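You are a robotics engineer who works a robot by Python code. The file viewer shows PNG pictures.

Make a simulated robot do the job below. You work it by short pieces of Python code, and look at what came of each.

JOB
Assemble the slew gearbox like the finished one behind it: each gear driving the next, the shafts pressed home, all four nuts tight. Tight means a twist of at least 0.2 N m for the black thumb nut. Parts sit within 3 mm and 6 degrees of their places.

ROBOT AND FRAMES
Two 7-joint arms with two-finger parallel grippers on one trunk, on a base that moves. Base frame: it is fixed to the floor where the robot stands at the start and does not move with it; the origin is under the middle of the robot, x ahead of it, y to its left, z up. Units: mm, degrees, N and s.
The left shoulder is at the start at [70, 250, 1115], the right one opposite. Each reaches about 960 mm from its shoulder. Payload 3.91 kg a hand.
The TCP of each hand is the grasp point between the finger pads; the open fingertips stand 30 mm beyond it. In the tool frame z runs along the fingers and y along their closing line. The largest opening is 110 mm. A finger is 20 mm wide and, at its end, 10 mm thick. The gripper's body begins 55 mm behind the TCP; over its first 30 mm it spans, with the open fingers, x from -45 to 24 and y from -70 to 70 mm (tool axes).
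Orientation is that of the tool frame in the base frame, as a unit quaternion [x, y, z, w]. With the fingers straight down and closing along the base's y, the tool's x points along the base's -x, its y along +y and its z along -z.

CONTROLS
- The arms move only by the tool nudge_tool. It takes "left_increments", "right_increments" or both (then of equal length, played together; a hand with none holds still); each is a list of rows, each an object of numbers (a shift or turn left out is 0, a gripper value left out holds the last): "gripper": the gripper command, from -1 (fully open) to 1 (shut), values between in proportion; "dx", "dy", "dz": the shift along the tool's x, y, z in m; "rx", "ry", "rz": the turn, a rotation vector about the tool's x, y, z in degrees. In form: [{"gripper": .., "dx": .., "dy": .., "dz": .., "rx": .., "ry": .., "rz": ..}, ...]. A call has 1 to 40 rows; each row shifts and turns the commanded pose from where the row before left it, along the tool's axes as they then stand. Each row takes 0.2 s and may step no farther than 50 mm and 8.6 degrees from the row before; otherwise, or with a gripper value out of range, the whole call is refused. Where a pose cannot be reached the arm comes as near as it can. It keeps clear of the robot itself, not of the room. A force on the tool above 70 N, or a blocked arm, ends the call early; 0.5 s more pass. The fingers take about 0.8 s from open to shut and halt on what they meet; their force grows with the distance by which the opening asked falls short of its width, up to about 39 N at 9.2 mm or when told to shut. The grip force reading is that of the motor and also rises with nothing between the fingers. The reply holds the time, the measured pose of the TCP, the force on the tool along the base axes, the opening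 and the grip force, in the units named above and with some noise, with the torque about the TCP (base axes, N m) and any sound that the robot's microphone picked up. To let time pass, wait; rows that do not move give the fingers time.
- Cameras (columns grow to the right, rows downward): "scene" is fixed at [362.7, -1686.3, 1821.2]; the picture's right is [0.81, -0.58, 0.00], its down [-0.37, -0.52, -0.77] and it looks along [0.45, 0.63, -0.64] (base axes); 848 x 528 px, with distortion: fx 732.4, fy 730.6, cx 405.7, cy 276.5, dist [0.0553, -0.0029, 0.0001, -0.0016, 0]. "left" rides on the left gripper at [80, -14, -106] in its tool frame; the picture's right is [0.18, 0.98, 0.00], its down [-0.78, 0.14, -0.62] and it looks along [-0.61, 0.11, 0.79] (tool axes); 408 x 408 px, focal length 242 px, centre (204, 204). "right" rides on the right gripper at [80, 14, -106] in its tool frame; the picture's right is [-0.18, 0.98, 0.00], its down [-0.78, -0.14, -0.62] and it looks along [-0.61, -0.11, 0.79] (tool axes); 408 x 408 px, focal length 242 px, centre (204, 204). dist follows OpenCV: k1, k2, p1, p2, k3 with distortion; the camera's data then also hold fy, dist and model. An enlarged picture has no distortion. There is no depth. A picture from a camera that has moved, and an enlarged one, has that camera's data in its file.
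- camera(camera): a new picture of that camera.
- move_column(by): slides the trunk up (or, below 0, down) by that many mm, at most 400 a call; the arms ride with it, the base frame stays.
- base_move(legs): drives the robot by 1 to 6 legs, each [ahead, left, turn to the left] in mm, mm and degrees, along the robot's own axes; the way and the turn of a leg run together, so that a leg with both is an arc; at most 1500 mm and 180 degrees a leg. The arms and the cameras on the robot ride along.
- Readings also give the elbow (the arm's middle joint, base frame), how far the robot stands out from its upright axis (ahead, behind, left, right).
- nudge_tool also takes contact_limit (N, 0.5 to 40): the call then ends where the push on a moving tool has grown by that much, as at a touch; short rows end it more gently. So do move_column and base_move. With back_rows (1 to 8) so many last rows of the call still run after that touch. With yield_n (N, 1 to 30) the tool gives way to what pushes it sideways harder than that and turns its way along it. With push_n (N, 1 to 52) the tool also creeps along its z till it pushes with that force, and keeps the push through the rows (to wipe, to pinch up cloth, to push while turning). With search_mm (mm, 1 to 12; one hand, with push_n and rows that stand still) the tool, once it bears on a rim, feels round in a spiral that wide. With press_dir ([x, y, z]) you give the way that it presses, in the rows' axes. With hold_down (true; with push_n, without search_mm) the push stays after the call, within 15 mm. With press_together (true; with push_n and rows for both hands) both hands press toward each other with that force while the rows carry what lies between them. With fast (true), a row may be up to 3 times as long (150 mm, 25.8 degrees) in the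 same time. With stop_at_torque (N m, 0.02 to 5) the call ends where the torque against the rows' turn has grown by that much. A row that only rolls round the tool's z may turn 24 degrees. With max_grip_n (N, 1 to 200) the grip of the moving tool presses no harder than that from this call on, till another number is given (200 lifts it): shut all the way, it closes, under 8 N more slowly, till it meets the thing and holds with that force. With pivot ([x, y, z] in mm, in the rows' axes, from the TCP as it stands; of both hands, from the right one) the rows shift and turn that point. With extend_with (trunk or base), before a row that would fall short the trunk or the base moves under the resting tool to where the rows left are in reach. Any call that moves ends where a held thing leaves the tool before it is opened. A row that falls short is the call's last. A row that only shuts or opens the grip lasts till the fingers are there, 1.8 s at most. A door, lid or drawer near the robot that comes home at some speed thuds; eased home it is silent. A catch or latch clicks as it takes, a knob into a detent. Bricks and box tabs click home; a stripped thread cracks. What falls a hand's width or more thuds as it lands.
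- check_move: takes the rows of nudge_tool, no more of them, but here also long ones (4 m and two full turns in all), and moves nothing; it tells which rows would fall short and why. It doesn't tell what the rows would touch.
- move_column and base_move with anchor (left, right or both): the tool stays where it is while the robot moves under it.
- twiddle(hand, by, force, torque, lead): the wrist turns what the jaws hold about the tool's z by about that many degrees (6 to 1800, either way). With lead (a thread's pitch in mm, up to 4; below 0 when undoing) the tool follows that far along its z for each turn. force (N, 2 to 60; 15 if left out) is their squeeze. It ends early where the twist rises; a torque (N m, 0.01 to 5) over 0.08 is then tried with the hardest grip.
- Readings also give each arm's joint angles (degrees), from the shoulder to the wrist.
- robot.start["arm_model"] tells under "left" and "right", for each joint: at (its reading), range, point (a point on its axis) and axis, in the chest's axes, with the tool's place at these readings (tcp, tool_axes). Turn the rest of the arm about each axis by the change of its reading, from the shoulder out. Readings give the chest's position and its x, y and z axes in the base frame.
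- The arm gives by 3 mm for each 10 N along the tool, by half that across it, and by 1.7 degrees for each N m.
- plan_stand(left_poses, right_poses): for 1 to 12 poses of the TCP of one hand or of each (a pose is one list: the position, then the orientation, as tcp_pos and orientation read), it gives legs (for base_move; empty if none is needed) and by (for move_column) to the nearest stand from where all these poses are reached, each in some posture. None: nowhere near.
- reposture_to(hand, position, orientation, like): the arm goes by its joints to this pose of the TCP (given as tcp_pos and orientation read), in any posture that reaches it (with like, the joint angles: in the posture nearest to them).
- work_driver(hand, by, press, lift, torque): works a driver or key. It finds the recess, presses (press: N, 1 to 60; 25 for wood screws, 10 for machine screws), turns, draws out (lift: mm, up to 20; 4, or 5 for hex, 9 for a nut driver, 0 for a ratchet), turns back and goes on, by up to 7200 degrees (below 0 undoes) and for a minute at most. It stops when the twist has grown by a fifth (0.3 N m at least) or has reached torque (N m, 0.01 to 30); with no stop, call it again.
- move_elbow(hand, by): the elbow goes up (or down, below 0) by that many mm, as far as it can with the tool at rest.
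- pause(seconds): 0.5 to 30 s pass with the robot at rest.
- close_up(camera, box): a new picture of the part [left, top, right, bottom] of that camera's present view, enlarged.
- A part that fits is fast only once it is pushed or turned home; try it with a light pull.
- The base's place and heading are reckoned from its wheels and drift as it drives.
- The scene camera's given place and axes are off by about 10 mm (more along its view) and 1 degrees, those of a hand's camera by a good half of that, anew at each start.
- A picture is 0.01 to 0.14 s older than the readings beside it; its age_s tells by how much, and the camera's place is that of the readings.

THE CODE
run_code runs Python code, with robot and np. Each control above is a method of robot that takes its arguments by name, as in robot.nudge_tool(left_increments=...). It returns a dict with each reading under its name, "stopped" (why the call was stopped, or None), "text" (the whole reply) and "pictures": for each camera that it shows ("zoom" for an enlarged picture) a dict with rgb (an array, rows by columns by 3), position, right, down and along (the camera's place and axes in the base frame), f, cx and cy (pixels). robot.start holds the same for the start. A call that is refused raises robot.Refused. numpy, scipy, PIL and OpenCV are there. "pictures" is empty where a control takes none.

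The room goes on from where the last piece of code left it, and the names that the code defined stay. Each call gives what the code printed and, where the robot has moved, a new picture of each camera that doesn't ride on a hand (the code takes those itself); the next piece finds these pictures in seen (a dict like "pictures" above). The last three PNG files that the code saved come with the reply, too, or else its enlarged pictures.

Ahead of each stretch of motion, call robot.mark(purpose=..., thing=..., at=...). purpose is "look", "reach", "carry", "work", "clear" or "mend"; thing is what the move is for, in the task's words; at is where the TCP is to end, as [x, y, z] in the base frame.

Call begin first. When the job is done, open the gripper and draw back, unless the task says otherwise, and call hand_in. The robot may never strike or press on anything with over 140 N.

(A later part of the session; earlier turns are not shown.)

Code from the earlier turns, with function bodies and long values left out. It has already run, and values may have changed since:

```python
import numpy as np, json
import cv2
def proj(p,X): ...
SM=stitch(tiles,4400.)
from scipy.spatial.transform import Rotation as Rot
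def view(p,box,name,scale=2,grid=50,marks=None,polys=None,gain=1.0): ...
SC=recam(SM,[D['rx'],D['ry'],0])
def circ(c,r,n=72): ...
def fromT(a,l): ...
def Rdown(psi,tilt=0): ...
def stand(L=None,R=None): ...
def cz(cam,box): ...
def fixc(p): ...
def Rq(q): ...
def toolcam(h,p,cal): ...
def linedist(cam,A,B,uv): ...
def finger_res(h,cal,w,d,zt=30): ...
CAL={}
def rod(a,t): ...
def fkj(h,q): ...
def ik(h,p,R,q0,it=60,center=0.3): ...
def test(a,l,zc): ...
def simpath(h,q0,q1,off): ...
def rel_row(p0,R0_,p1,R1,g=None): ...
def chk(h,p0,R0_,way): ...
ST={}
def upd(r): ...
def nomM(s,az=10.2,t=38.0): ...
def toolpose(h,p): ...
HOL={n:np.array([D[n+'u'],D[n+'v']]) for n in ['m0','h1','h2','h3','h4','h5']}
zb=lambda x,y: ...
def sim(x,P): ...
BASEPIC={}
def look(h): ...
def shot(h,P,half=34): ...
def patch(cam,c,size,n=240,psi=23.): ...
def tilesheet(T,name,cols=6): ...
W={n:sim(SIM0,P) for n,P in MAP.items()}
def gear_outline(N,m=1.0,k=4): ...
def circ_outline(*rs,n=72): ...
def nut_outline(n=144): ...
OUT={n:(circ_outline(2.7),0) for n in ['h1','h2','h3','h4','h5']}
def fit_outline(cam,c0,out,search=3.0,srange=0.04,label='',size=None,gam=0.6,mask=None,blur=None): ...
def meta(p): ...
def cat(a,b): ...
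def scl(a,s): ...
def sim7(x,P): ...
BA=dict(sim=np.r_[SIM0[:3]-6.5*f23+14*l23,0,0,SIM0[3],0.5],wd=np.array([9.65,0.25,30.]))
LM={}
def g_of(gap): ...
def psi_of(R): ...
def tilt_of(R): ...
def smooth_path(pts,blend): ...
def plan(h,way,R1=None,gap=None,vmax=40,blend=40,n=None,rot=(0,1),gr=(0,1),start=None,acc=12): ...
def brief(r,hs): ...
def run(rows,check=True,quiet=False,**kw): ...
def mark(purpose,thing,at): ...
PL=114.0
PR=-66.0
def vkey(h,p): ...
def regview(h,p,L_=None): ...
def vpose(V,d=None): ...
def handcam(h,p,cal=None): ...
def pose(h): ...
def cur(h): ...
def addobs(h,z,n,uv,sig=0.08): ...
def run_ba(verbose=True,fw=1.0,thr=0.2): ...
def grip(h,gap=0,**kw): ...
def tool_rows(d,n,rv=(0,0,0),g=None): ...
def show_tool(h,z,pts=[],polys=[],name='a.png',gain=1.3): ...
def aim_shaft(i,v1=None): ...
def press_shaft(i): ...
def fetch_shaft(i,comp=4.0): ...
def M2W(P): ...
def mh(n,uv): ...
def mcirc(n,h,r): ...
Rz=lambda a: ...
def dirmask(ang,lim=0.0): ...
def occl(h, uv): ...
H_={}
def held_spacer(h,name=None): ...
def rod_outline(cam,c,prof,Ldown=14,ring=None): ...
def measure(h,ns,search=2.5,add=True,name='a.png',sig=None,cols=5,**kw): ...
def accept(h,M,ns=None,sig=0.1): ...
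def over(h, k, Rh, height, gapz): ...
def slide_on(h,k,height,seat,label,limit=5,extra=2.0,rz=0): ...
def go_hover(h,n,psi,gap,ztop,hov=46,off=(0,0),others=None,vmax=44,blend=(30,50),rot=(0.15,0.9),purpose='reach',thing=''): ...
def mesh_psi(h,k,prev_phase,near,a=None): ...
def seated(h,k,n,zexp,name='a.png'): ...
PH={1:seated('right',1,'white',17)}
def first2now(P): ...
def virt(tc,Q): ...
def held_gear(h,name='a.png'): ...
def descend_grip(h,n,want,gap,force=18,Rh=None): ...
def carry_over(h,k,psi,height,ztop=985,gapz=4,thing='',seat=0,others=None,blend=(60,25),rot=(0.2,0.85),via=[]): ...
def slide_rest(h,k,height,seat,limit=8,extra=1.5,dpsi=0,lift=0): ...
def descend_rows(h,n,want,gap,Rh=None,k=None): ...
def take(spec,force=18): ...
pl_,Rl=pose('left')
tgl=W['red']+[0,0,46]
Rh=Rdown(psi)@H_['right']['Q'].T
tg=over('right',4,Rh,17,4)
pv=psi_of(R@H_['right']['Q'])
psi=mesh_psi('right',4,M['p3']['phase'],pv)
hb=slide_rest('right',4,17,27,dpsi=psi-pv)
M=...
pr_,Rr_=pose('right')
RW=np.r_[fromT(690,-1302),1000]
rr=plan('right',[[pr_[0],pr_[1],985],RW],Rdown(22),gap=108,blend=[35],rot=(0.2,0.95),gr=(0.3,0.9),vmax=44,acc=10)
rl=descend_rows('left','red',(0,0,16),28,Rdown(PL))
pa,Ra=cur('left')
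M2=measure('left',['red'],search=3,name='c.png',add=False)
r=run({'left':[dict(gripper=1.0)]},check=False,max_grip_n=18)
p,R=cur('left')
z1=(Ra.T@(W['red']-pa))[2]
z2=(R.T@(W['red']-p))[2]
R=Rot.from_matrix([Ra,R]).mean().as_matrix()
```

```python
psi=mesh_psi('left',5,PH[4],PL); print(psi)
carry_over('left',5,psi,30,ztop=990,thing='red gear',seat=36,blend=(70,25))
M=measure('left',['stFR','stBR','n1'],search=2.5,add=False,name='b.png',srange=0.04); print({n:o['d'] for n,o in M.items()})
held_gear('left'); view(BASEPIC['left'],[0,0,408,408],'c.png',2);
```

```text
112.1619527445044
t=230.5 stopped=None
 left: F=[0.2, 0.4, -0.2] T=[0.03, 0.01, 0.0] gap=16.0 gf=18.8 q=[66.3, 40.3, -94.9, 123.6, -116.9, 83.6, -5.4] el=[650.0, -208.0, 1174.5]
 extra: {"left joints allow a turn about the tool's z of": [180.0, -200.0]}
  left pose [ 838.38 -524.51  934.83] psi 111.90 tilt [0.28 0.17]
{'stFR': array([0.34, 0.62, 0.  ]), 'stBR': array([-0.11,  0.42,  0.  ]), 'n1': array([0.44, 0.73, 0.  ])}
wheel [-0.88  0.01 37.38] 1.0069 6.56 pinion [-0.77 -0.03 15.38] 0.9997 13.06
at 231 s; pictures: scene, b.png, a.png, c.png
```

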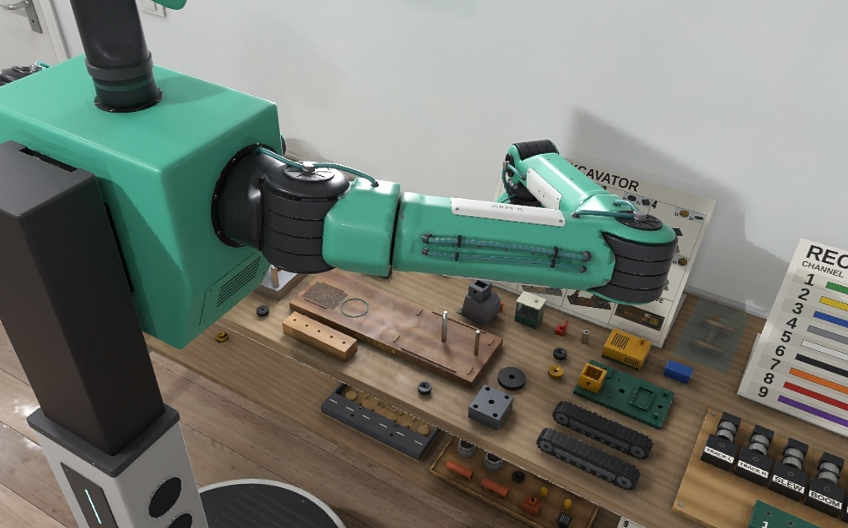

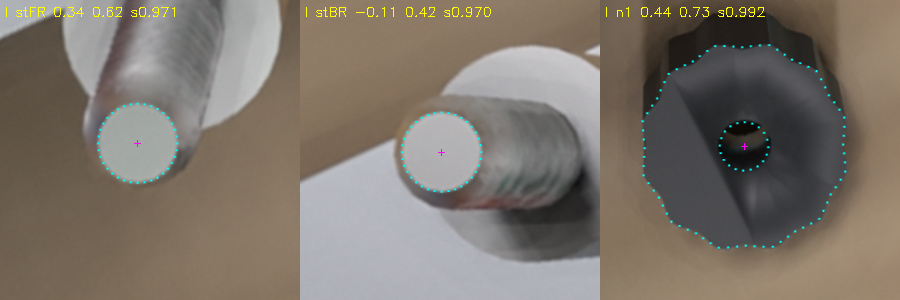

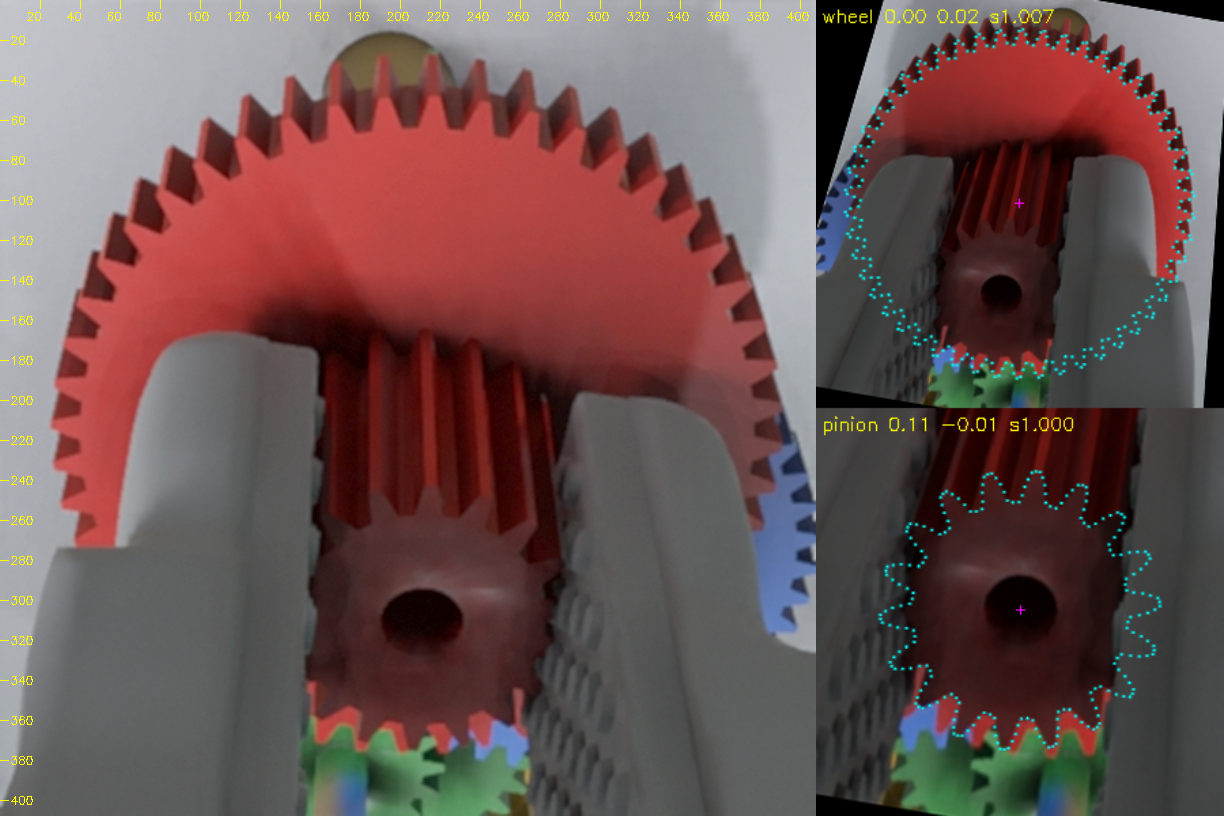

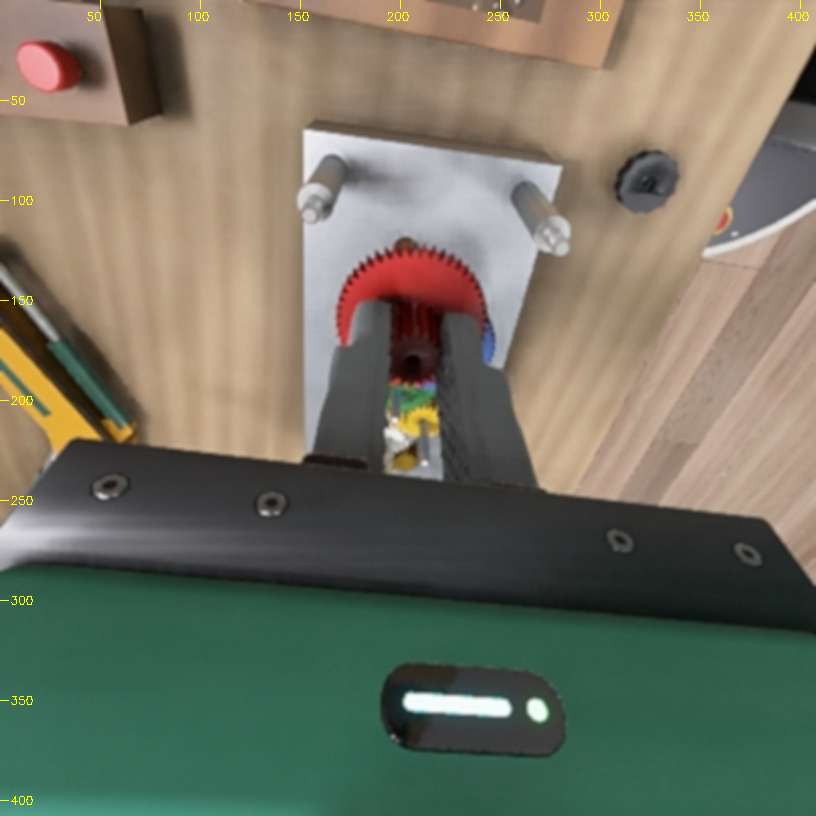

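```python
accept('left',M); p,R=cur('left'); pv=psi_of(R@H_['left']['Q'])
psi=mesh_psi('left',5,PH[4],pv); print(psi,pv)
hb=slide_rest('left',5,30,36,dpsi=psi-pv)
if hb<37.8:
    mark('clear','red gear',W['h5']+[0,0,150]); r=grip('left',30); del H_['left']
    M=measure('left',['stFR','stBR','n1'],search=2.5,add=False,name='b.png',srange=0.04); accept('left',M)
    PH[5]=seated('left',5,'red',66)
else:
    z=cz('left',[155,105,265,215]); show_tool('left',z)
```

```text
view d [-0.11 -0.53  0.25 -0.04  0.03  0.  ]
112.16854113563977 111.90158225452781
lat [ 0.71 -2.28  0.01] gap 4.14
t=232.7 stopped=stopped in row 7 (left hand): the force on the tool changed by as much as was asked; the commanded pose now lies on the row's line, as far along as the tool got
 left: F=[-0.8, -1.7, -1.9] T=[-0.08, 0.02, 0.01] gap=16.0 gf=19.4 q=[64.2, 39.6, -95.9, 121.0, -119.2, 81.7, -6.0] el=[646.3, -210.6, 1166.0]
 extra: {"left joints allow a turn about the tool's z of": [180.0, -210.0], 'stopped in row 7 (left hand)': "the force on the tool changed by as much as was asked; the commanded pose now lies on the row's line, as far along as the tool got"}
  left pose [ 841.32 -524.13  911.4 ] psi 112.44 tilt [0.09 0.08]
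bottom above plate 36.67 wanted 36
t=233.5 stopped=None
 left: F=[-0.2, 0.9, -0.1] T=[0.01, 0.0, -0.01] gap=29.8 gf=0.1 q=[64.2, 39.6, -96.0, 120.9, -119.1, 81.8, -6.0] el=[648.5, -214.0, 1166.3]
 extra: {'left_mean force': [-0.53, -0.45, -0.16], 'right_mean force': [0.03, -0.04, -0.16], "left joints allow a turn about the tool's z of": [180.0, -210.0]}
  left pose [ 841.6  -523.81  910.98] psi 112.45 tilt [-0.01  0.07]
view d [-0.01 -0.38 -0.71  0.03 -0.03 -0.01]
red pinion offset in tool [-0.05 -0.29  0.  ] -> height error about 0.1 phase 19.19
at 233 s; pictures: scene, b.png, a.png
```

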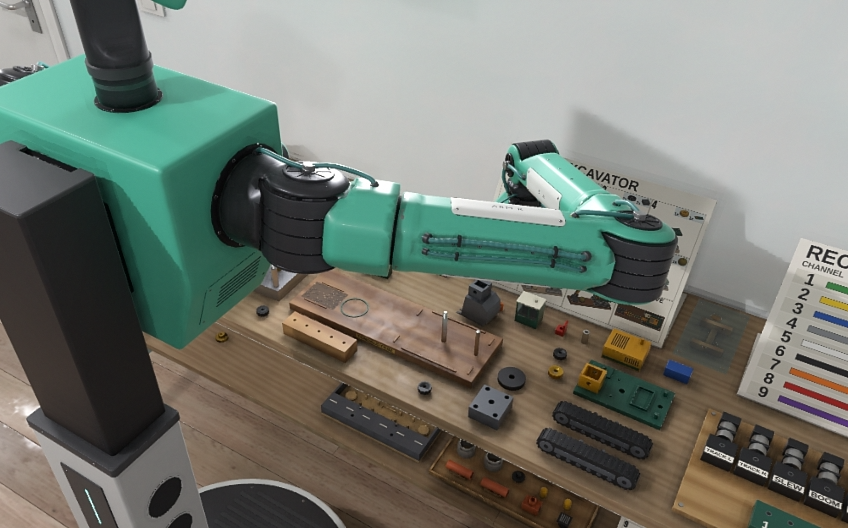

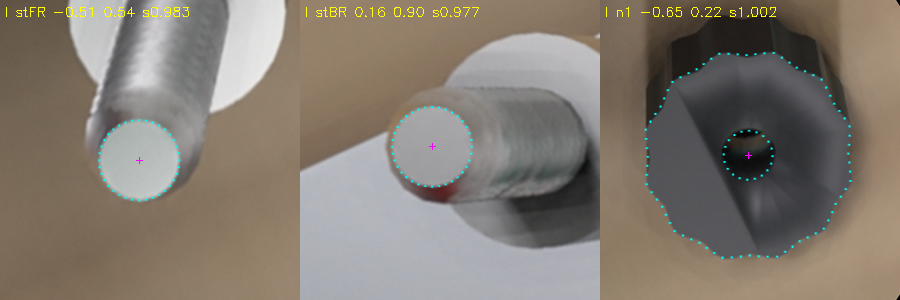

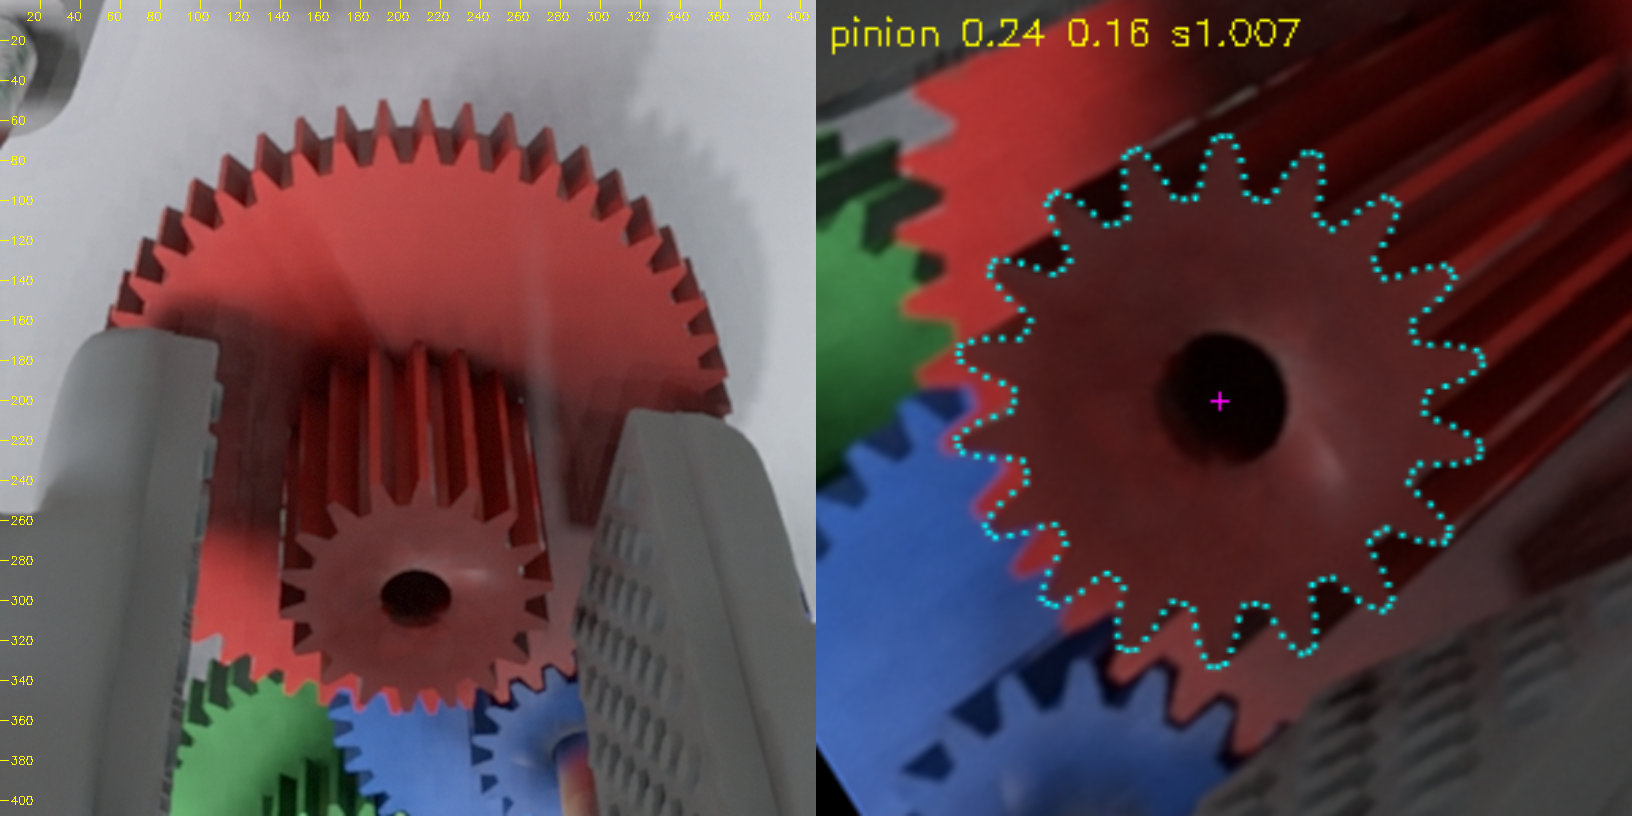

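```python
from PIL import Image
sc=robot.camera(camera='scene')['pictures']['scene']
pl_=look('left'); pr_=look('right')
Image.fromarray(sc['rgb']).resize((1696,1056),Image.LANCZOS).save('a.png')
Image.fromarray(np.hstack([pl_['rgb'],pr_['rgb']])).resize((1632,816),Image.LANCZOS).save('b.png')
print(pose('left'),pose('right'))
for k,v in ST.items():
    if k not in('arm_model',): print(k,v)
```

```text
(array([ 841.59, -524.19,  910.28]), array([[ 0.38, -0.92,  0.  ],
       [-0.92, -0.38,  0.  ],
       [-0.  , -0.  , -1.  ]])) (array([1145.82, -929.55,  999.37]), array([[-0.93, -0.38,  0.  ],
       [-0.38,  0.93,  0.  ],
       [-0.  ,  0.  , -1.  ]]))
stopped None
t 233.5
left_tcp_pos [841.0, -524.6, 911.4]
left_orientation [0.831, -0.556, -0.001, 0.0]
left_force [-0.2, 0.9, -0.1]
left_torque [0.01, 0.0, -0.01]
left_finger_gap 29.8
left_gripper_force 0.1
left_joint angles [64.2, 39.6, -96.0, 120.9, -119.1, 81.8, -6.0]
left_elbow [648.5, -214.0, 1166.3]
right_tcp_pos [1145.9, -928.6, 1000.1]
right_orientation [-0.192, 0.981, 0.001, 0.001]
right_force [-0.5, 1.0, -0.4]
right_torque [0.03, -0.01, 0.03]
right_finger_gap 108.0
right_gripper_force 0.0
right_joint angles [78.4, 64.2, -93.1, 107.4, -99.3, 78.5, -134.8]
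right_elbow [984.5, -1256.5, 1266.4]
trunk travel left (down, up) [-742.0, 198.0]
robot x, y, heading [512.6, -804.9, 22.8]
stands out [591.0, 290.0, 560.0, 677.0]
chest position [515.2, -803.3, 1307.4]
chest axes [[0.9205, 0.3908, -0.0034], [-0.3908, 0.9205, 0.0007], [0.0035, 0.0007, 1.0]]
left joints allow a turn about the tool's z of [180.0, -210.0]
left_mean force [-0.53, -0.45, -0.16]
right_mean force [0.03, -0.04, -0.16]
heard snap
stopped in row 8 (left hand) the force on the tool changed by as much as was asked; the commanded pose now lies on the row's line, as far along as the tool got
stopped in row 4 (left hand) the force on the tool changed by as much as was asked; the commanded pose now lies on the row's line, as far along as the tool got
stopped in row 9 (left hand) the force on the tool changed by as much as was asked; the commanded pose now lies on the row's line, as far along as the tool got
right joints allow a turn about the tool's z of [310.0, -30.0]
stopped in row 7 (left hand) the force on the tool changed by as much as was asked; the commanded pose now lies on the row's line, as far along as the tool got
stopped in row 11 (left hand) the force on the tool changed by as much as was asked; the commanded pose now lies on the row's line, as far along as the tool got
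at 233 s; pictures: a.png, b.png
```

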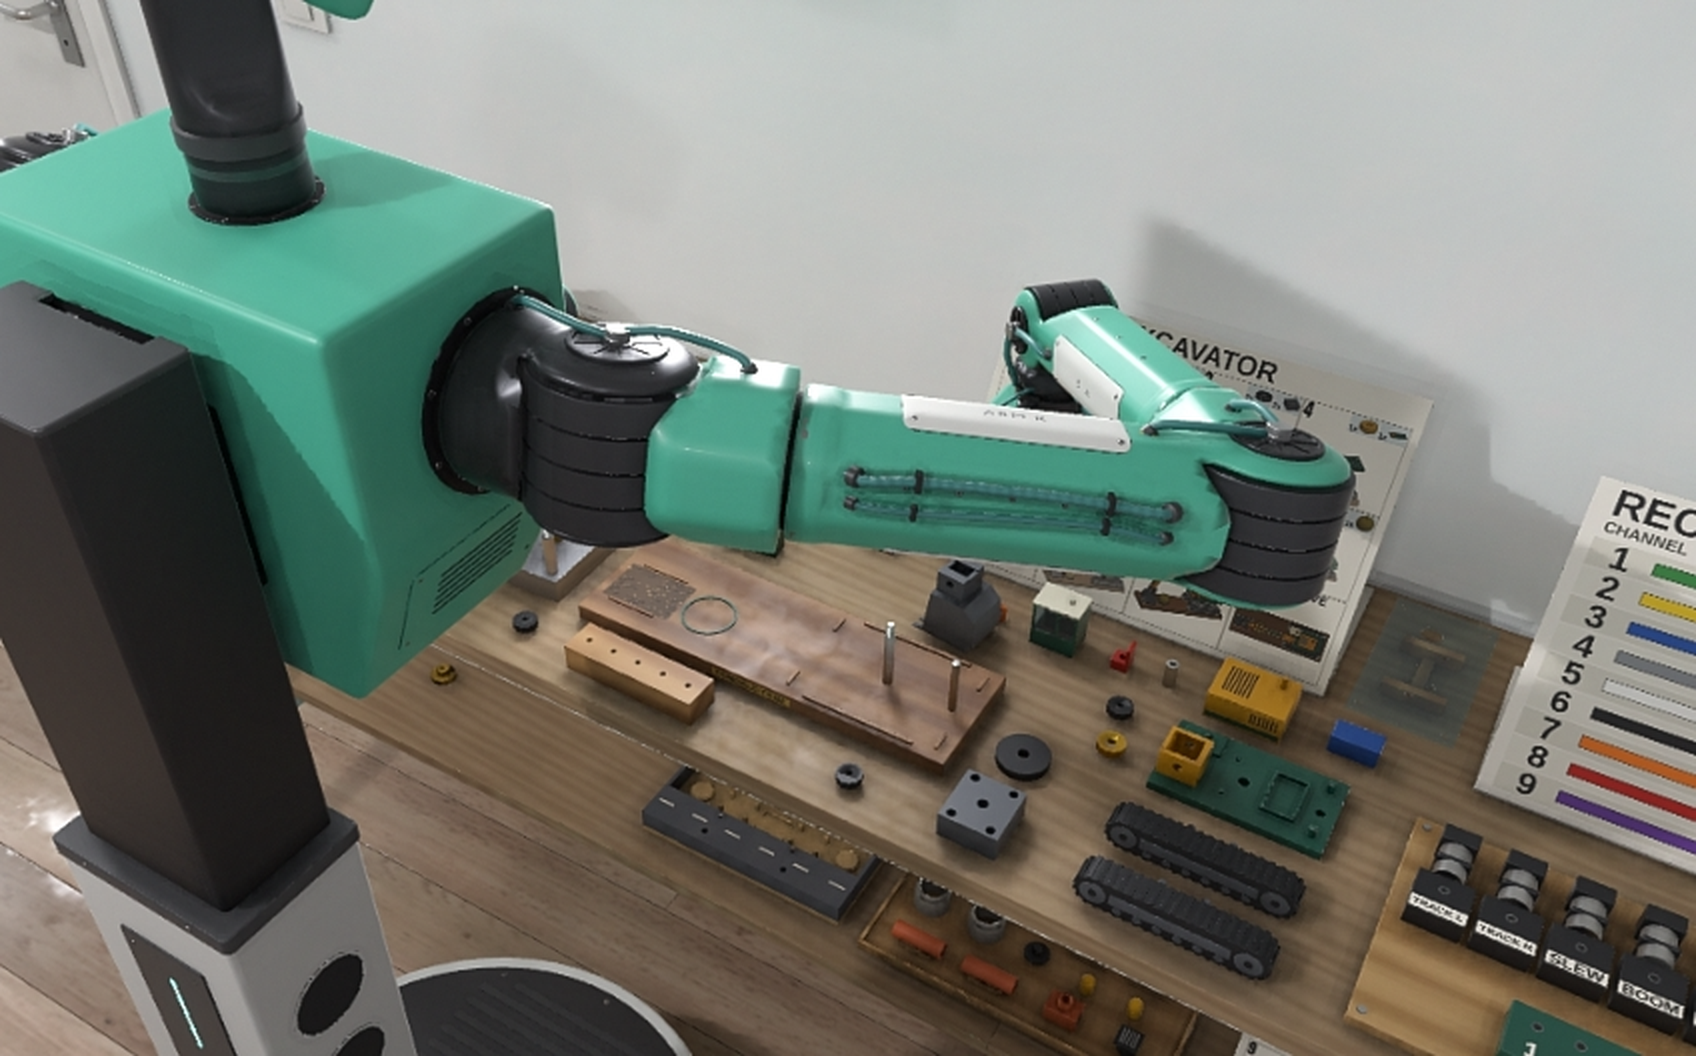

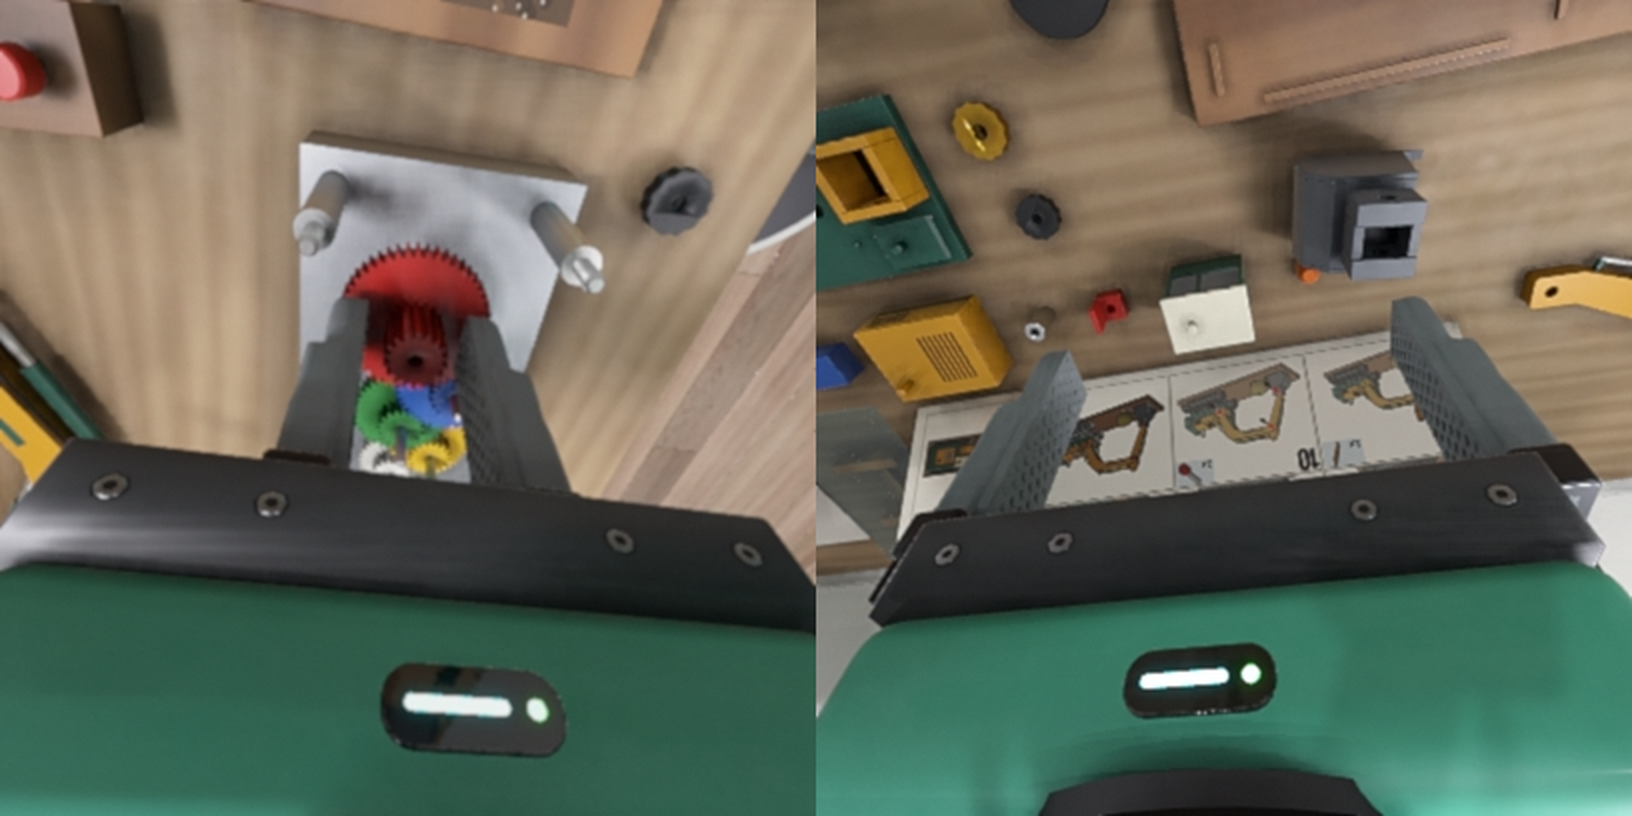

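```python
z=cz('scene',[640,220,848,400])
print(z['rgb'].shape)
Image.fromarray(z['rgb']).resize((int(z['rgb'].shape[1]*1.5),int(z['rgb'].shape[0]*1.5)),Image.LANCZOS).save('a.png')
```

```text
(527, 848, 3)
at 233 s; pictures: a.png
```

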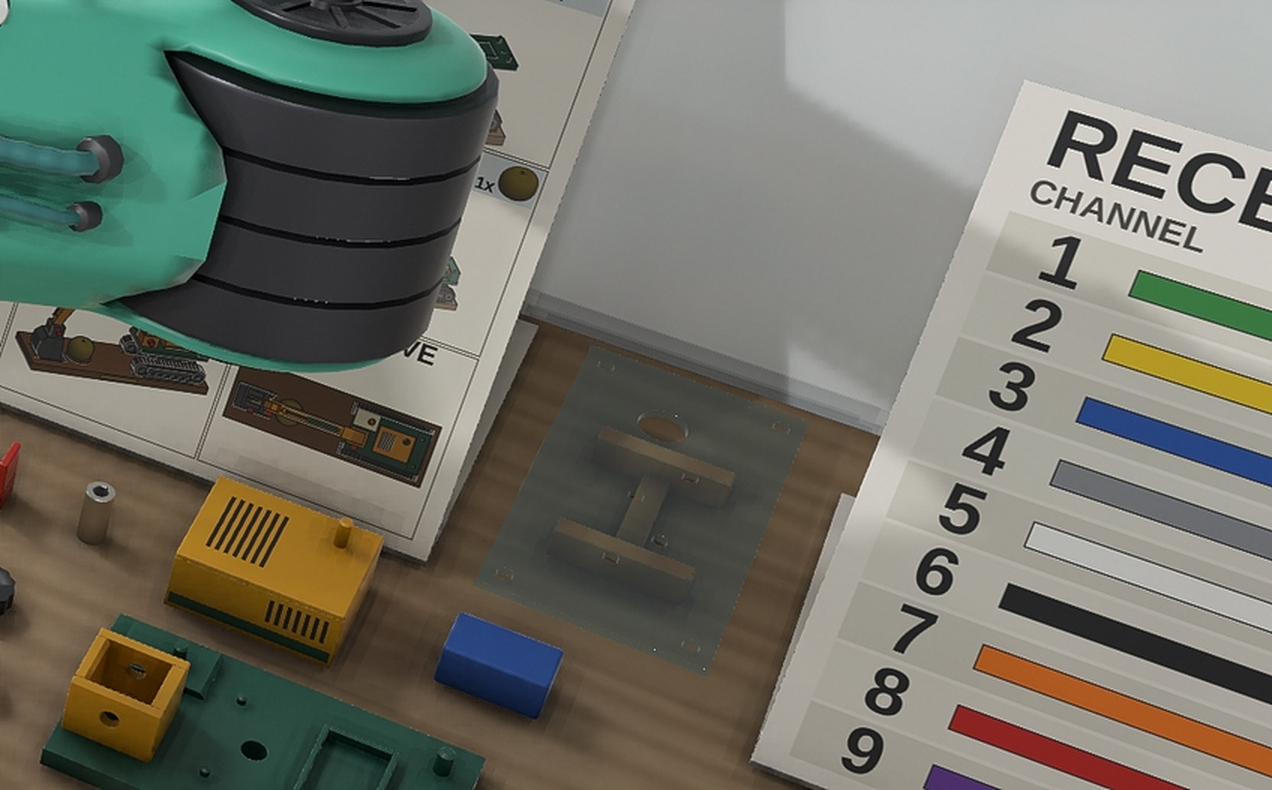

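```python
print(OUT.keys())
am=robot.start['arm_model']
for h in am:
    print(h,[ (j['range']) for j in am[h]['joints']] if 'joints' in am[h] else am[h])
print(HOL, CAL)
z=shot('left',W['n1'],34)
view(z,[0,0,408,408],'a.png',2,grid=0,polys=[proj(handcam('left',z),circ(W['n1'],13))],gain=1.6);
```

```text
dict_keys(['h1', 'h2', 'h3', 'h4', 'h5', 'm0', 'white', 'yel', 'green', 'blue', 'red', 'motor', 'sp_a', 'sp_b', 'sp_c', 'sp_d', 'n1', 'n2', 'n3', 'n4', 's1', 's2', 's3', 's4', 's5', 'stFL', 'stBL', 'stBR', 'stFR', 'r1', 'r2', 'r3', 'r4', 'r5', 't1', 't2', 't3', 't4', 't5', 'mtop', 'p1', 'p3'])
left {'at': [102.67, 7.24, -69.2, 102.24, -72.25, 108.53, -79.78], 'range': [[-66.0, 170.0], [-23.0, 147.0], [-147.0, 147.0], [2.0, 144.0], [-164.0, 164.0], [-115.0, 115.0], [-172.0, 172.0]], 'point': [[66.0, 176.1, 0.3], [66.0, 251.7, 0.2], [182.1, 266.9, 26.7], [453.6, 283.7, 96.0], [452.5, 171.9, 139.6], [409.7, -62.8, 219.7], [410.0, -62.9, 164.7]], 'axis': [[0.0, -1.0, 0.0015], [-0.2228, 0.0015, 0.9749], [-0.9671, -0.1263, -0.2208], [0.2519, -0.3537, -0.9008], [0.1702, 0.9325, -0.3185], [0.9841, -0.1774, 0.0064], [-0.0062, 0.002, 1.0]], 'slides': [False, False, False, False, False, False, False], 'tcp': [410.8, -63.1, 29.7], 'tool_axes': [[-1.0, 0.0, -0.0062], [0.0001, 1.0, -0.002], [0.0062, -0.002, -1.0]]}
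right {'at': [113.24, 13.26, 74.05, 112.39, -114.58, -90.45, -128.93], 'range': [[-66.0, 170.0], [-23.0, 147.0], [-147.0, 147.0], [2.0, 144.0], [-164.0, 164.0], [-115.0, 115.0], [-172.0, 172.0]], 'point': [[66.0, -172.7, 0.8], [66.0, -248.3, 1.0], [173.2, -275.7, 47.5], [417.0, -358.5, 159.3], [356.7, -461.9, 168.4], [198.6, -657.7, 169.8], [199.0, -657.8, 114.8]], 'axis': [[0.0, -1.0, 0.0015], [0.3978, -0.0014, -0.9175], [0.893, -0.2288, 0.3876], [0.3247, -0.2689, -0.9068], [-0.6284, -0.7779, 0.0057], [-0.7779, 0.6283, -0.0062], [0.0062, -0.0022, -1.0]], 'slides': [False, False, False, False, False, False, False], 'tcp': [199.8, -658.1, -20.2], 'tool_axes': [[-1.0, -0.0001, -0.0062], [-0.0001, 1.0, -0.0022], [0.0062, -0.0022, -1.0]]}
{'m0': array([-67.22,  -7.89]), 'h1': array([-47.01,   3.67]), 'h2': array([-24.59, -12.04]), 'h3': array([-0.4 ,  4.74]), 'h4': array([ 25.15, -13.14]), 'h5': array([53.56,  6.5 ])} {'left': array([-3.35, -1.93, -2.18,  0.02,  0.22,  0.48]), 'right': array([ 6.23, -0.18, -9.09,  0.25, -0.05, -0.38])}
at 233 s; pictures: a.png
```

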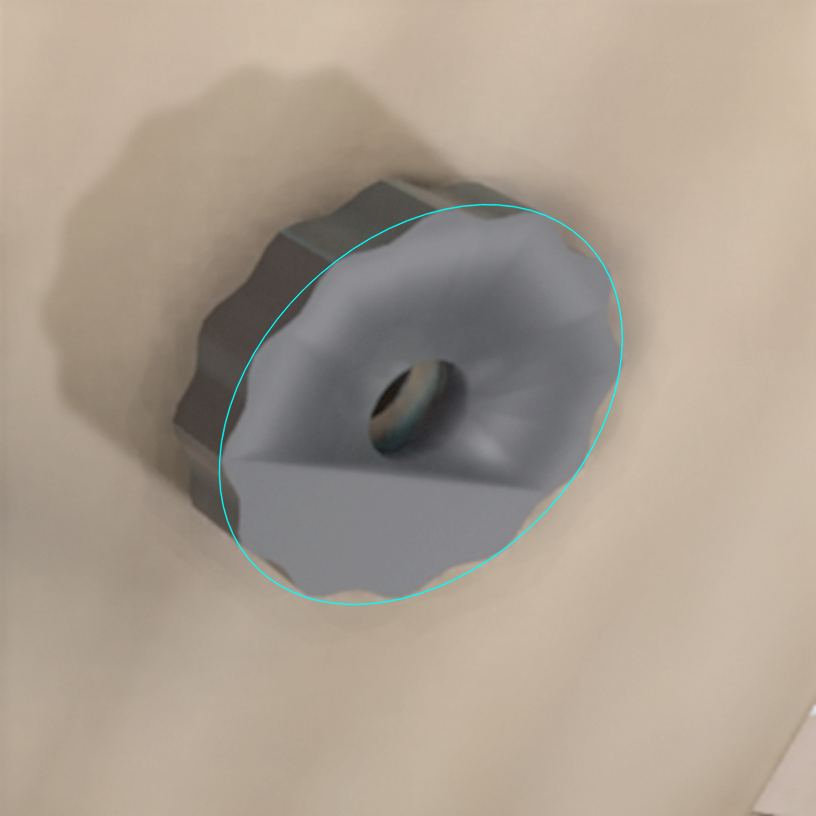

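```python
print(OUT['n1'][1], np.round(np.linalg.norm(OUT['n1'][0][0],axis=1),2)[:20], OUT['n1'][0][0][:3], len(OUT['n1'][0][0]))
M=measure('left',['n1','stFR','stBR'],add=False)
for n,o in M.items(): print(n,o['d'],o['phase'],o['scale'])
# triangulate n1 height with the map
print(W['n1'], 'n1' in LM)
```

```text
12 [12.95 12.81 12.68 12.56 12.46 12.36 12.3  12.36 12.46 12.56 12.68 12.81 12.95 12.81 12.68 12.56 12.46 12.36 12.3  12.36] [[12.95  0.  ]
 [12.8   0.56]
 [12.64  1.11]] 184
n1 [-0.06 -0.03  0.  ] 16.07791050439214 0.9977513154650302
stFR [-0.04  0.    0.  ] 0 0.9781309068835463
stBR [0.06 0.06 0.  ] 0 0.9744058234156595
[ 760.31 -601.39  812.35] True
at 233 s; pictures: a.png
```

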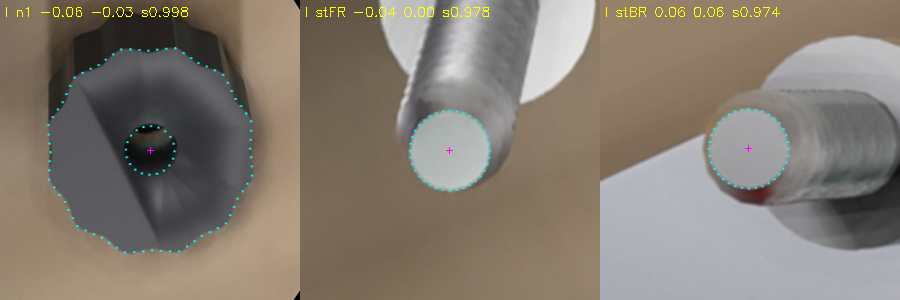

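```python
p,R=pose('left'); Rh=Rdown(181.1); tg=W['n1']+[0,0,46]
mark('reach','black thumb nut',W['n1']+[0,0,20.5])
rows=plan('left',[[p[0],p[1],958],[tg[0],tg[1],958],tg],Rh,gap=40,blend=[22,26],rot=(0.08,0.85),gr=(0.2,0.8),vmax=30,acc=8)
print(len(rows))
r=run({'left':rows})
M=measure('left',['n1','stFR'],add=False)
for n,o in M.items(): print(n,o['d'],o['phase'],o['scale'])
Image.fromarray(BASEPIC['left']['rgb']).resize((816,816),Image.LANCZOS).save('b.png')
```

```text
17
t=237.1 stopped=None
 left: F=[0.1, 0.0, -0.5] T=[-0.04, 0.0, 0.0] gap=39.9 gf=0.1 q=[45.5, 34.4, -93.1, 126.3, -136.4, 89.6, 71.1] el=[617.8, -259.6, 1068.7]
 extra: {"left joints allow a turn about the tool's z of": [280.0, -140.0]}
  left pose [ 759.82 -601.39  858.65] psi -178.98 tilt [-0.09  0.02]
n1 [0.38 0.29 0.  ] 16.113104627360986 0.9920573522298681
stFR [0.03 0.39 0.  ] 0 1.020687415068742
at 237 s; pictures: scene, a.png, b.png
```

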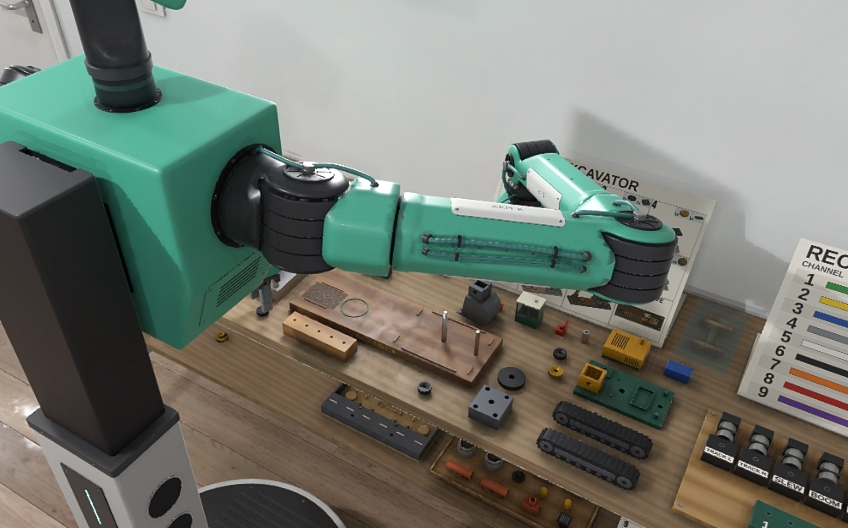

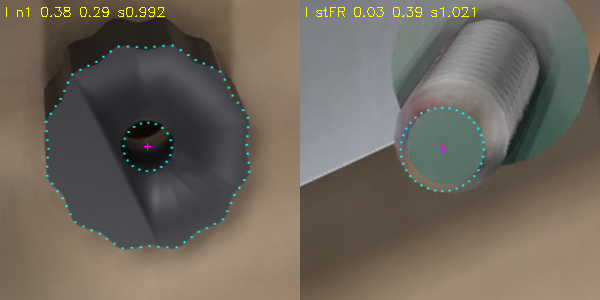

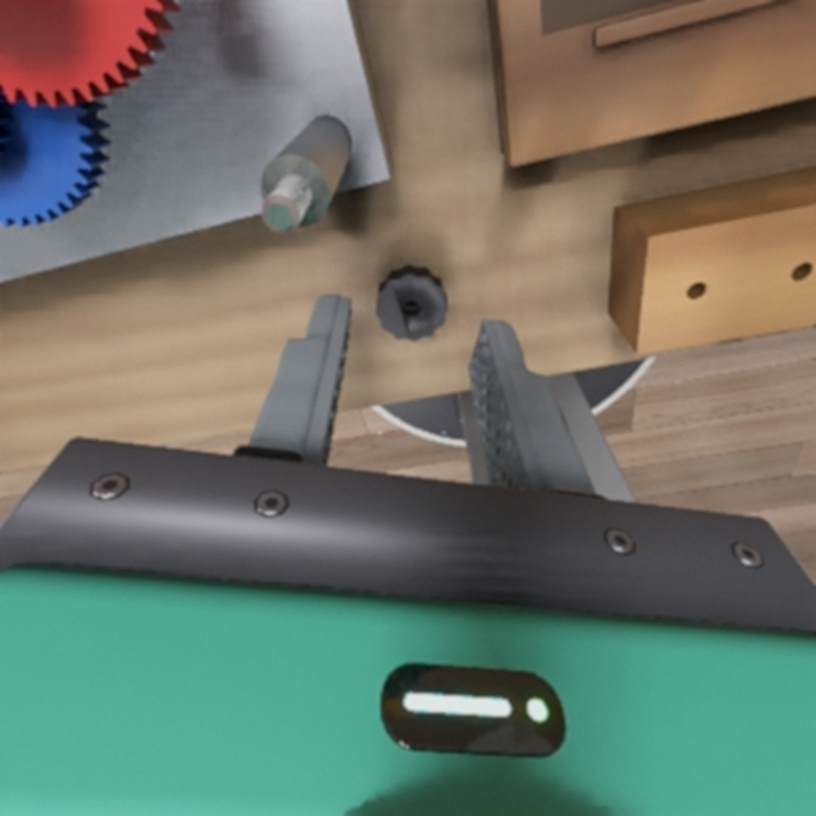

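```python
accept('left',M,['n1'])
print(W['n1'], sim7(BA['sim'],[850,-500,785]))
take({'left':('n1',[0,0,21.0],38,Rdown(181.1))},force=18)
def inhand(h,out,top,Q=np.eye(3),search=2.5,srange=0.03,name='a.png',half=34,label='',mask=None):
    tc0=toolcam(h,BASEPIC[h],CAL[h]); uv=proj(tc0,np.array(top,float)); u,v=np.clip(np.round(uv),half,408-half)
    z=cz(h,[u-half,v-half,u+half,v+half]); F=np.diag([-1.,1,-1]); QQ=Q@F
    c=virt(toolcam(h,z,CAL[h]),QQ); o=fit_outline(c,QQ.T@np.array(top,float),out,search=search,srange=srange,label=label,mask=mask); o['tool']=QQ@o['c']; o['z']=z
    if name: Image.fromarray(np.hstack([cv2.resize(o['vis'],(600,600)),view(z,[0,0,408,408],None,600/408,grid=0,gain=1.5)])).save(name)
    return o
o=inhand('left',OUT['n1'],H_['left']['top']); print(o['tool'],o['scale'],o['phase'])
```

```text
view d [-0.22 -0.18  0.12 -0.01  0.01 -0.  ]
[ 760.32 -601.34  812.27] [ 823.9  -506.03  800.05]
left move [  0.72   0.24 -25.51]
t=238.5 stopped=None
 left: F=[-1.0, -0.4, 0.2] T=[0.04, 0.0, -0.01] gap=38.3 gf=0.0 q=[44.2, 34.4, -93.8, 124.2, -138.3, 87.4, 70.1] el=[614.1, -260.3, 1054.7]
 extra: {"left joints allow a turn about the tool's z of": [280.0, -140.0]}
  left pose [ 760.85 -600.79  832.95] psi -179.01 tilt [ 0.15 -0.17]
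t=239.6 stopped=None
 left: F=[-0.2, 1.1, 2.3] T=[0.02, 0.01, 0.01] gap=24.5 gf=15.5 q=[44.2, 34.1, -93.9, 124.1, -138.3, 87.8, 70.2] el=[614.4, -263.5, 1054.8]
 extra: {'left_mean force': [0.15, 0.01, 0.61], 'right_mean force': [0.14, 0.05, 0.02], "left joints allow a turn about the tool's z of": [280.0, -140.0]}
  left pose [ 760.66 -601.51  833.21] psi -179.06 tilt [0.07 0.16]
left z 20.679814231077344 20.94277429029962 21.0
[-0.8  -0.15 20.87] 0.9964883604429718 15.652193647366122
at 240 s; pictures: scene, a.png
```

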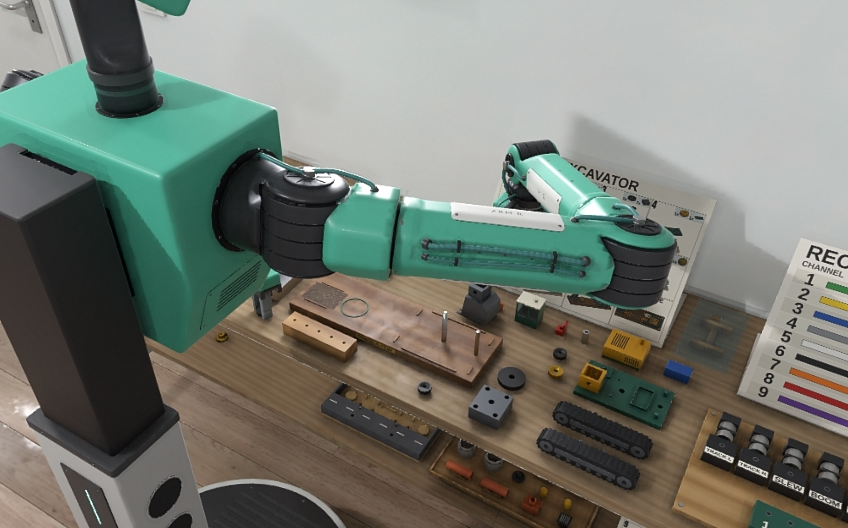

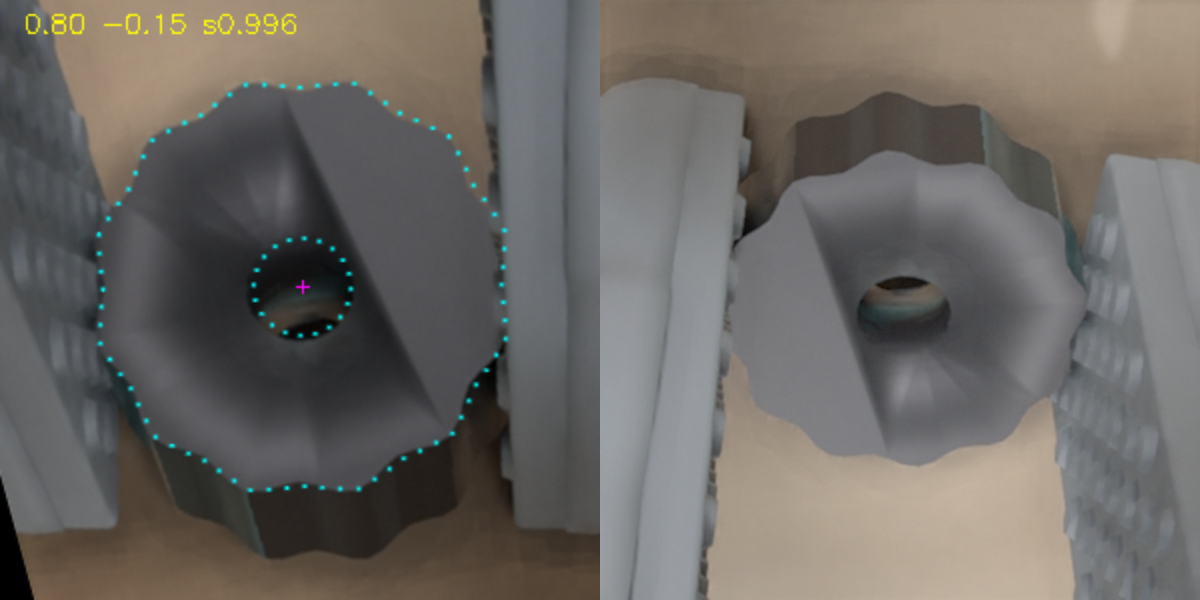

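```python
H_['left']['top']=o['tool']
print(SM.shape if hasattr(SM,'shape') else type(SM), {k:(v if k!='rgb' else None) for k,v in SC.items()})
p0=robot.start['pictures']['scene']
def T3(a,l,z): return np.r_[fromT(a,l),z]
polys=[proj(p0,circ(T3(157,l,z),290)) for l in(-941,-1291) for z in (0,200)]
view(p0,[0,0,848,528],'a.png',2,grid=0,polys=polys);
```

```text
<class 'dict'> {'rgb': None, 'position': array([  362.7, -1686.3,  1821.2]), 'right': array([ 0.81, -0.58,  0.01]), 'down': array([-0.36, -0.52, -0.77]), 'along': array([ 0.45,  0.63, -0.64]), 'f': 4400.0, 'cx': np.float64(2349.2007346439013), 'cy': np.float64(999.7308946612238), 'g': array([[[0.  , 0.  , 0.  ],
        [0.  , 0.  , 0.  ],
        [0.  , 0.  , 0.  ],
        ...,
        [0.  , 0.  , 0.  ],
        [0.  , 0.  , 0.  ],
        [0.  , 0.  , 0.  ]],

       [[0.  , 0.  , 0.  ],
        [0.  , 0.  , 0.  ],
        [0.  , 0.  , 0.  ],
        ...,
        [0.  , 0.  , 0.  ],
        [0.  , 0.  , 0.  ],
        [0.  , 0.  , 0.  ]],

       [[0.  , 0.  , 0.  ],
        [0.  , 0.  , 0.  ],
        [0.  , 0.  , 0.  ],
        ...,
        [0.03, 0.03, 0.03],
        [0.03, 0.03, 0.03],
        [0.03, 0.03, 0.03]],

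       ...,

       [[0.  , 0.  , 0.  ],
        [0.  , 0.  , 0.  ],
        [0.  , 0.  , 0.  ],
        ...,
        [0.  , 0.  , 0.  ],
        [0.  , 0.  , 0.  ],
        [0.  , 0.  , 0.  ]],

       [[0.  , 0.  , 0.  ],
        [0.  , 0.  , 0.  ],
        [0.  , 0.  , 0.  ],
        ...,
        [0.  , 0.  , 0.  ],
        [0.  , 0.  , 0.  ],
        [0.  , 0.  , 0.  ]],

       [[0.  , 0.  , 0.  ],
        [0.  , 0.  , 0.  ],
        [0.  , 0.  , 0.  ],
        ...,
        [0.  , 0.  , 0.  ],
        [0.  , 0.  , 0.  ],
        [0.  , 0.  , 0.  ]]], shape=(2504, 4698, 3), dtype=float32)}
at 240 s; pictures: a.png
```

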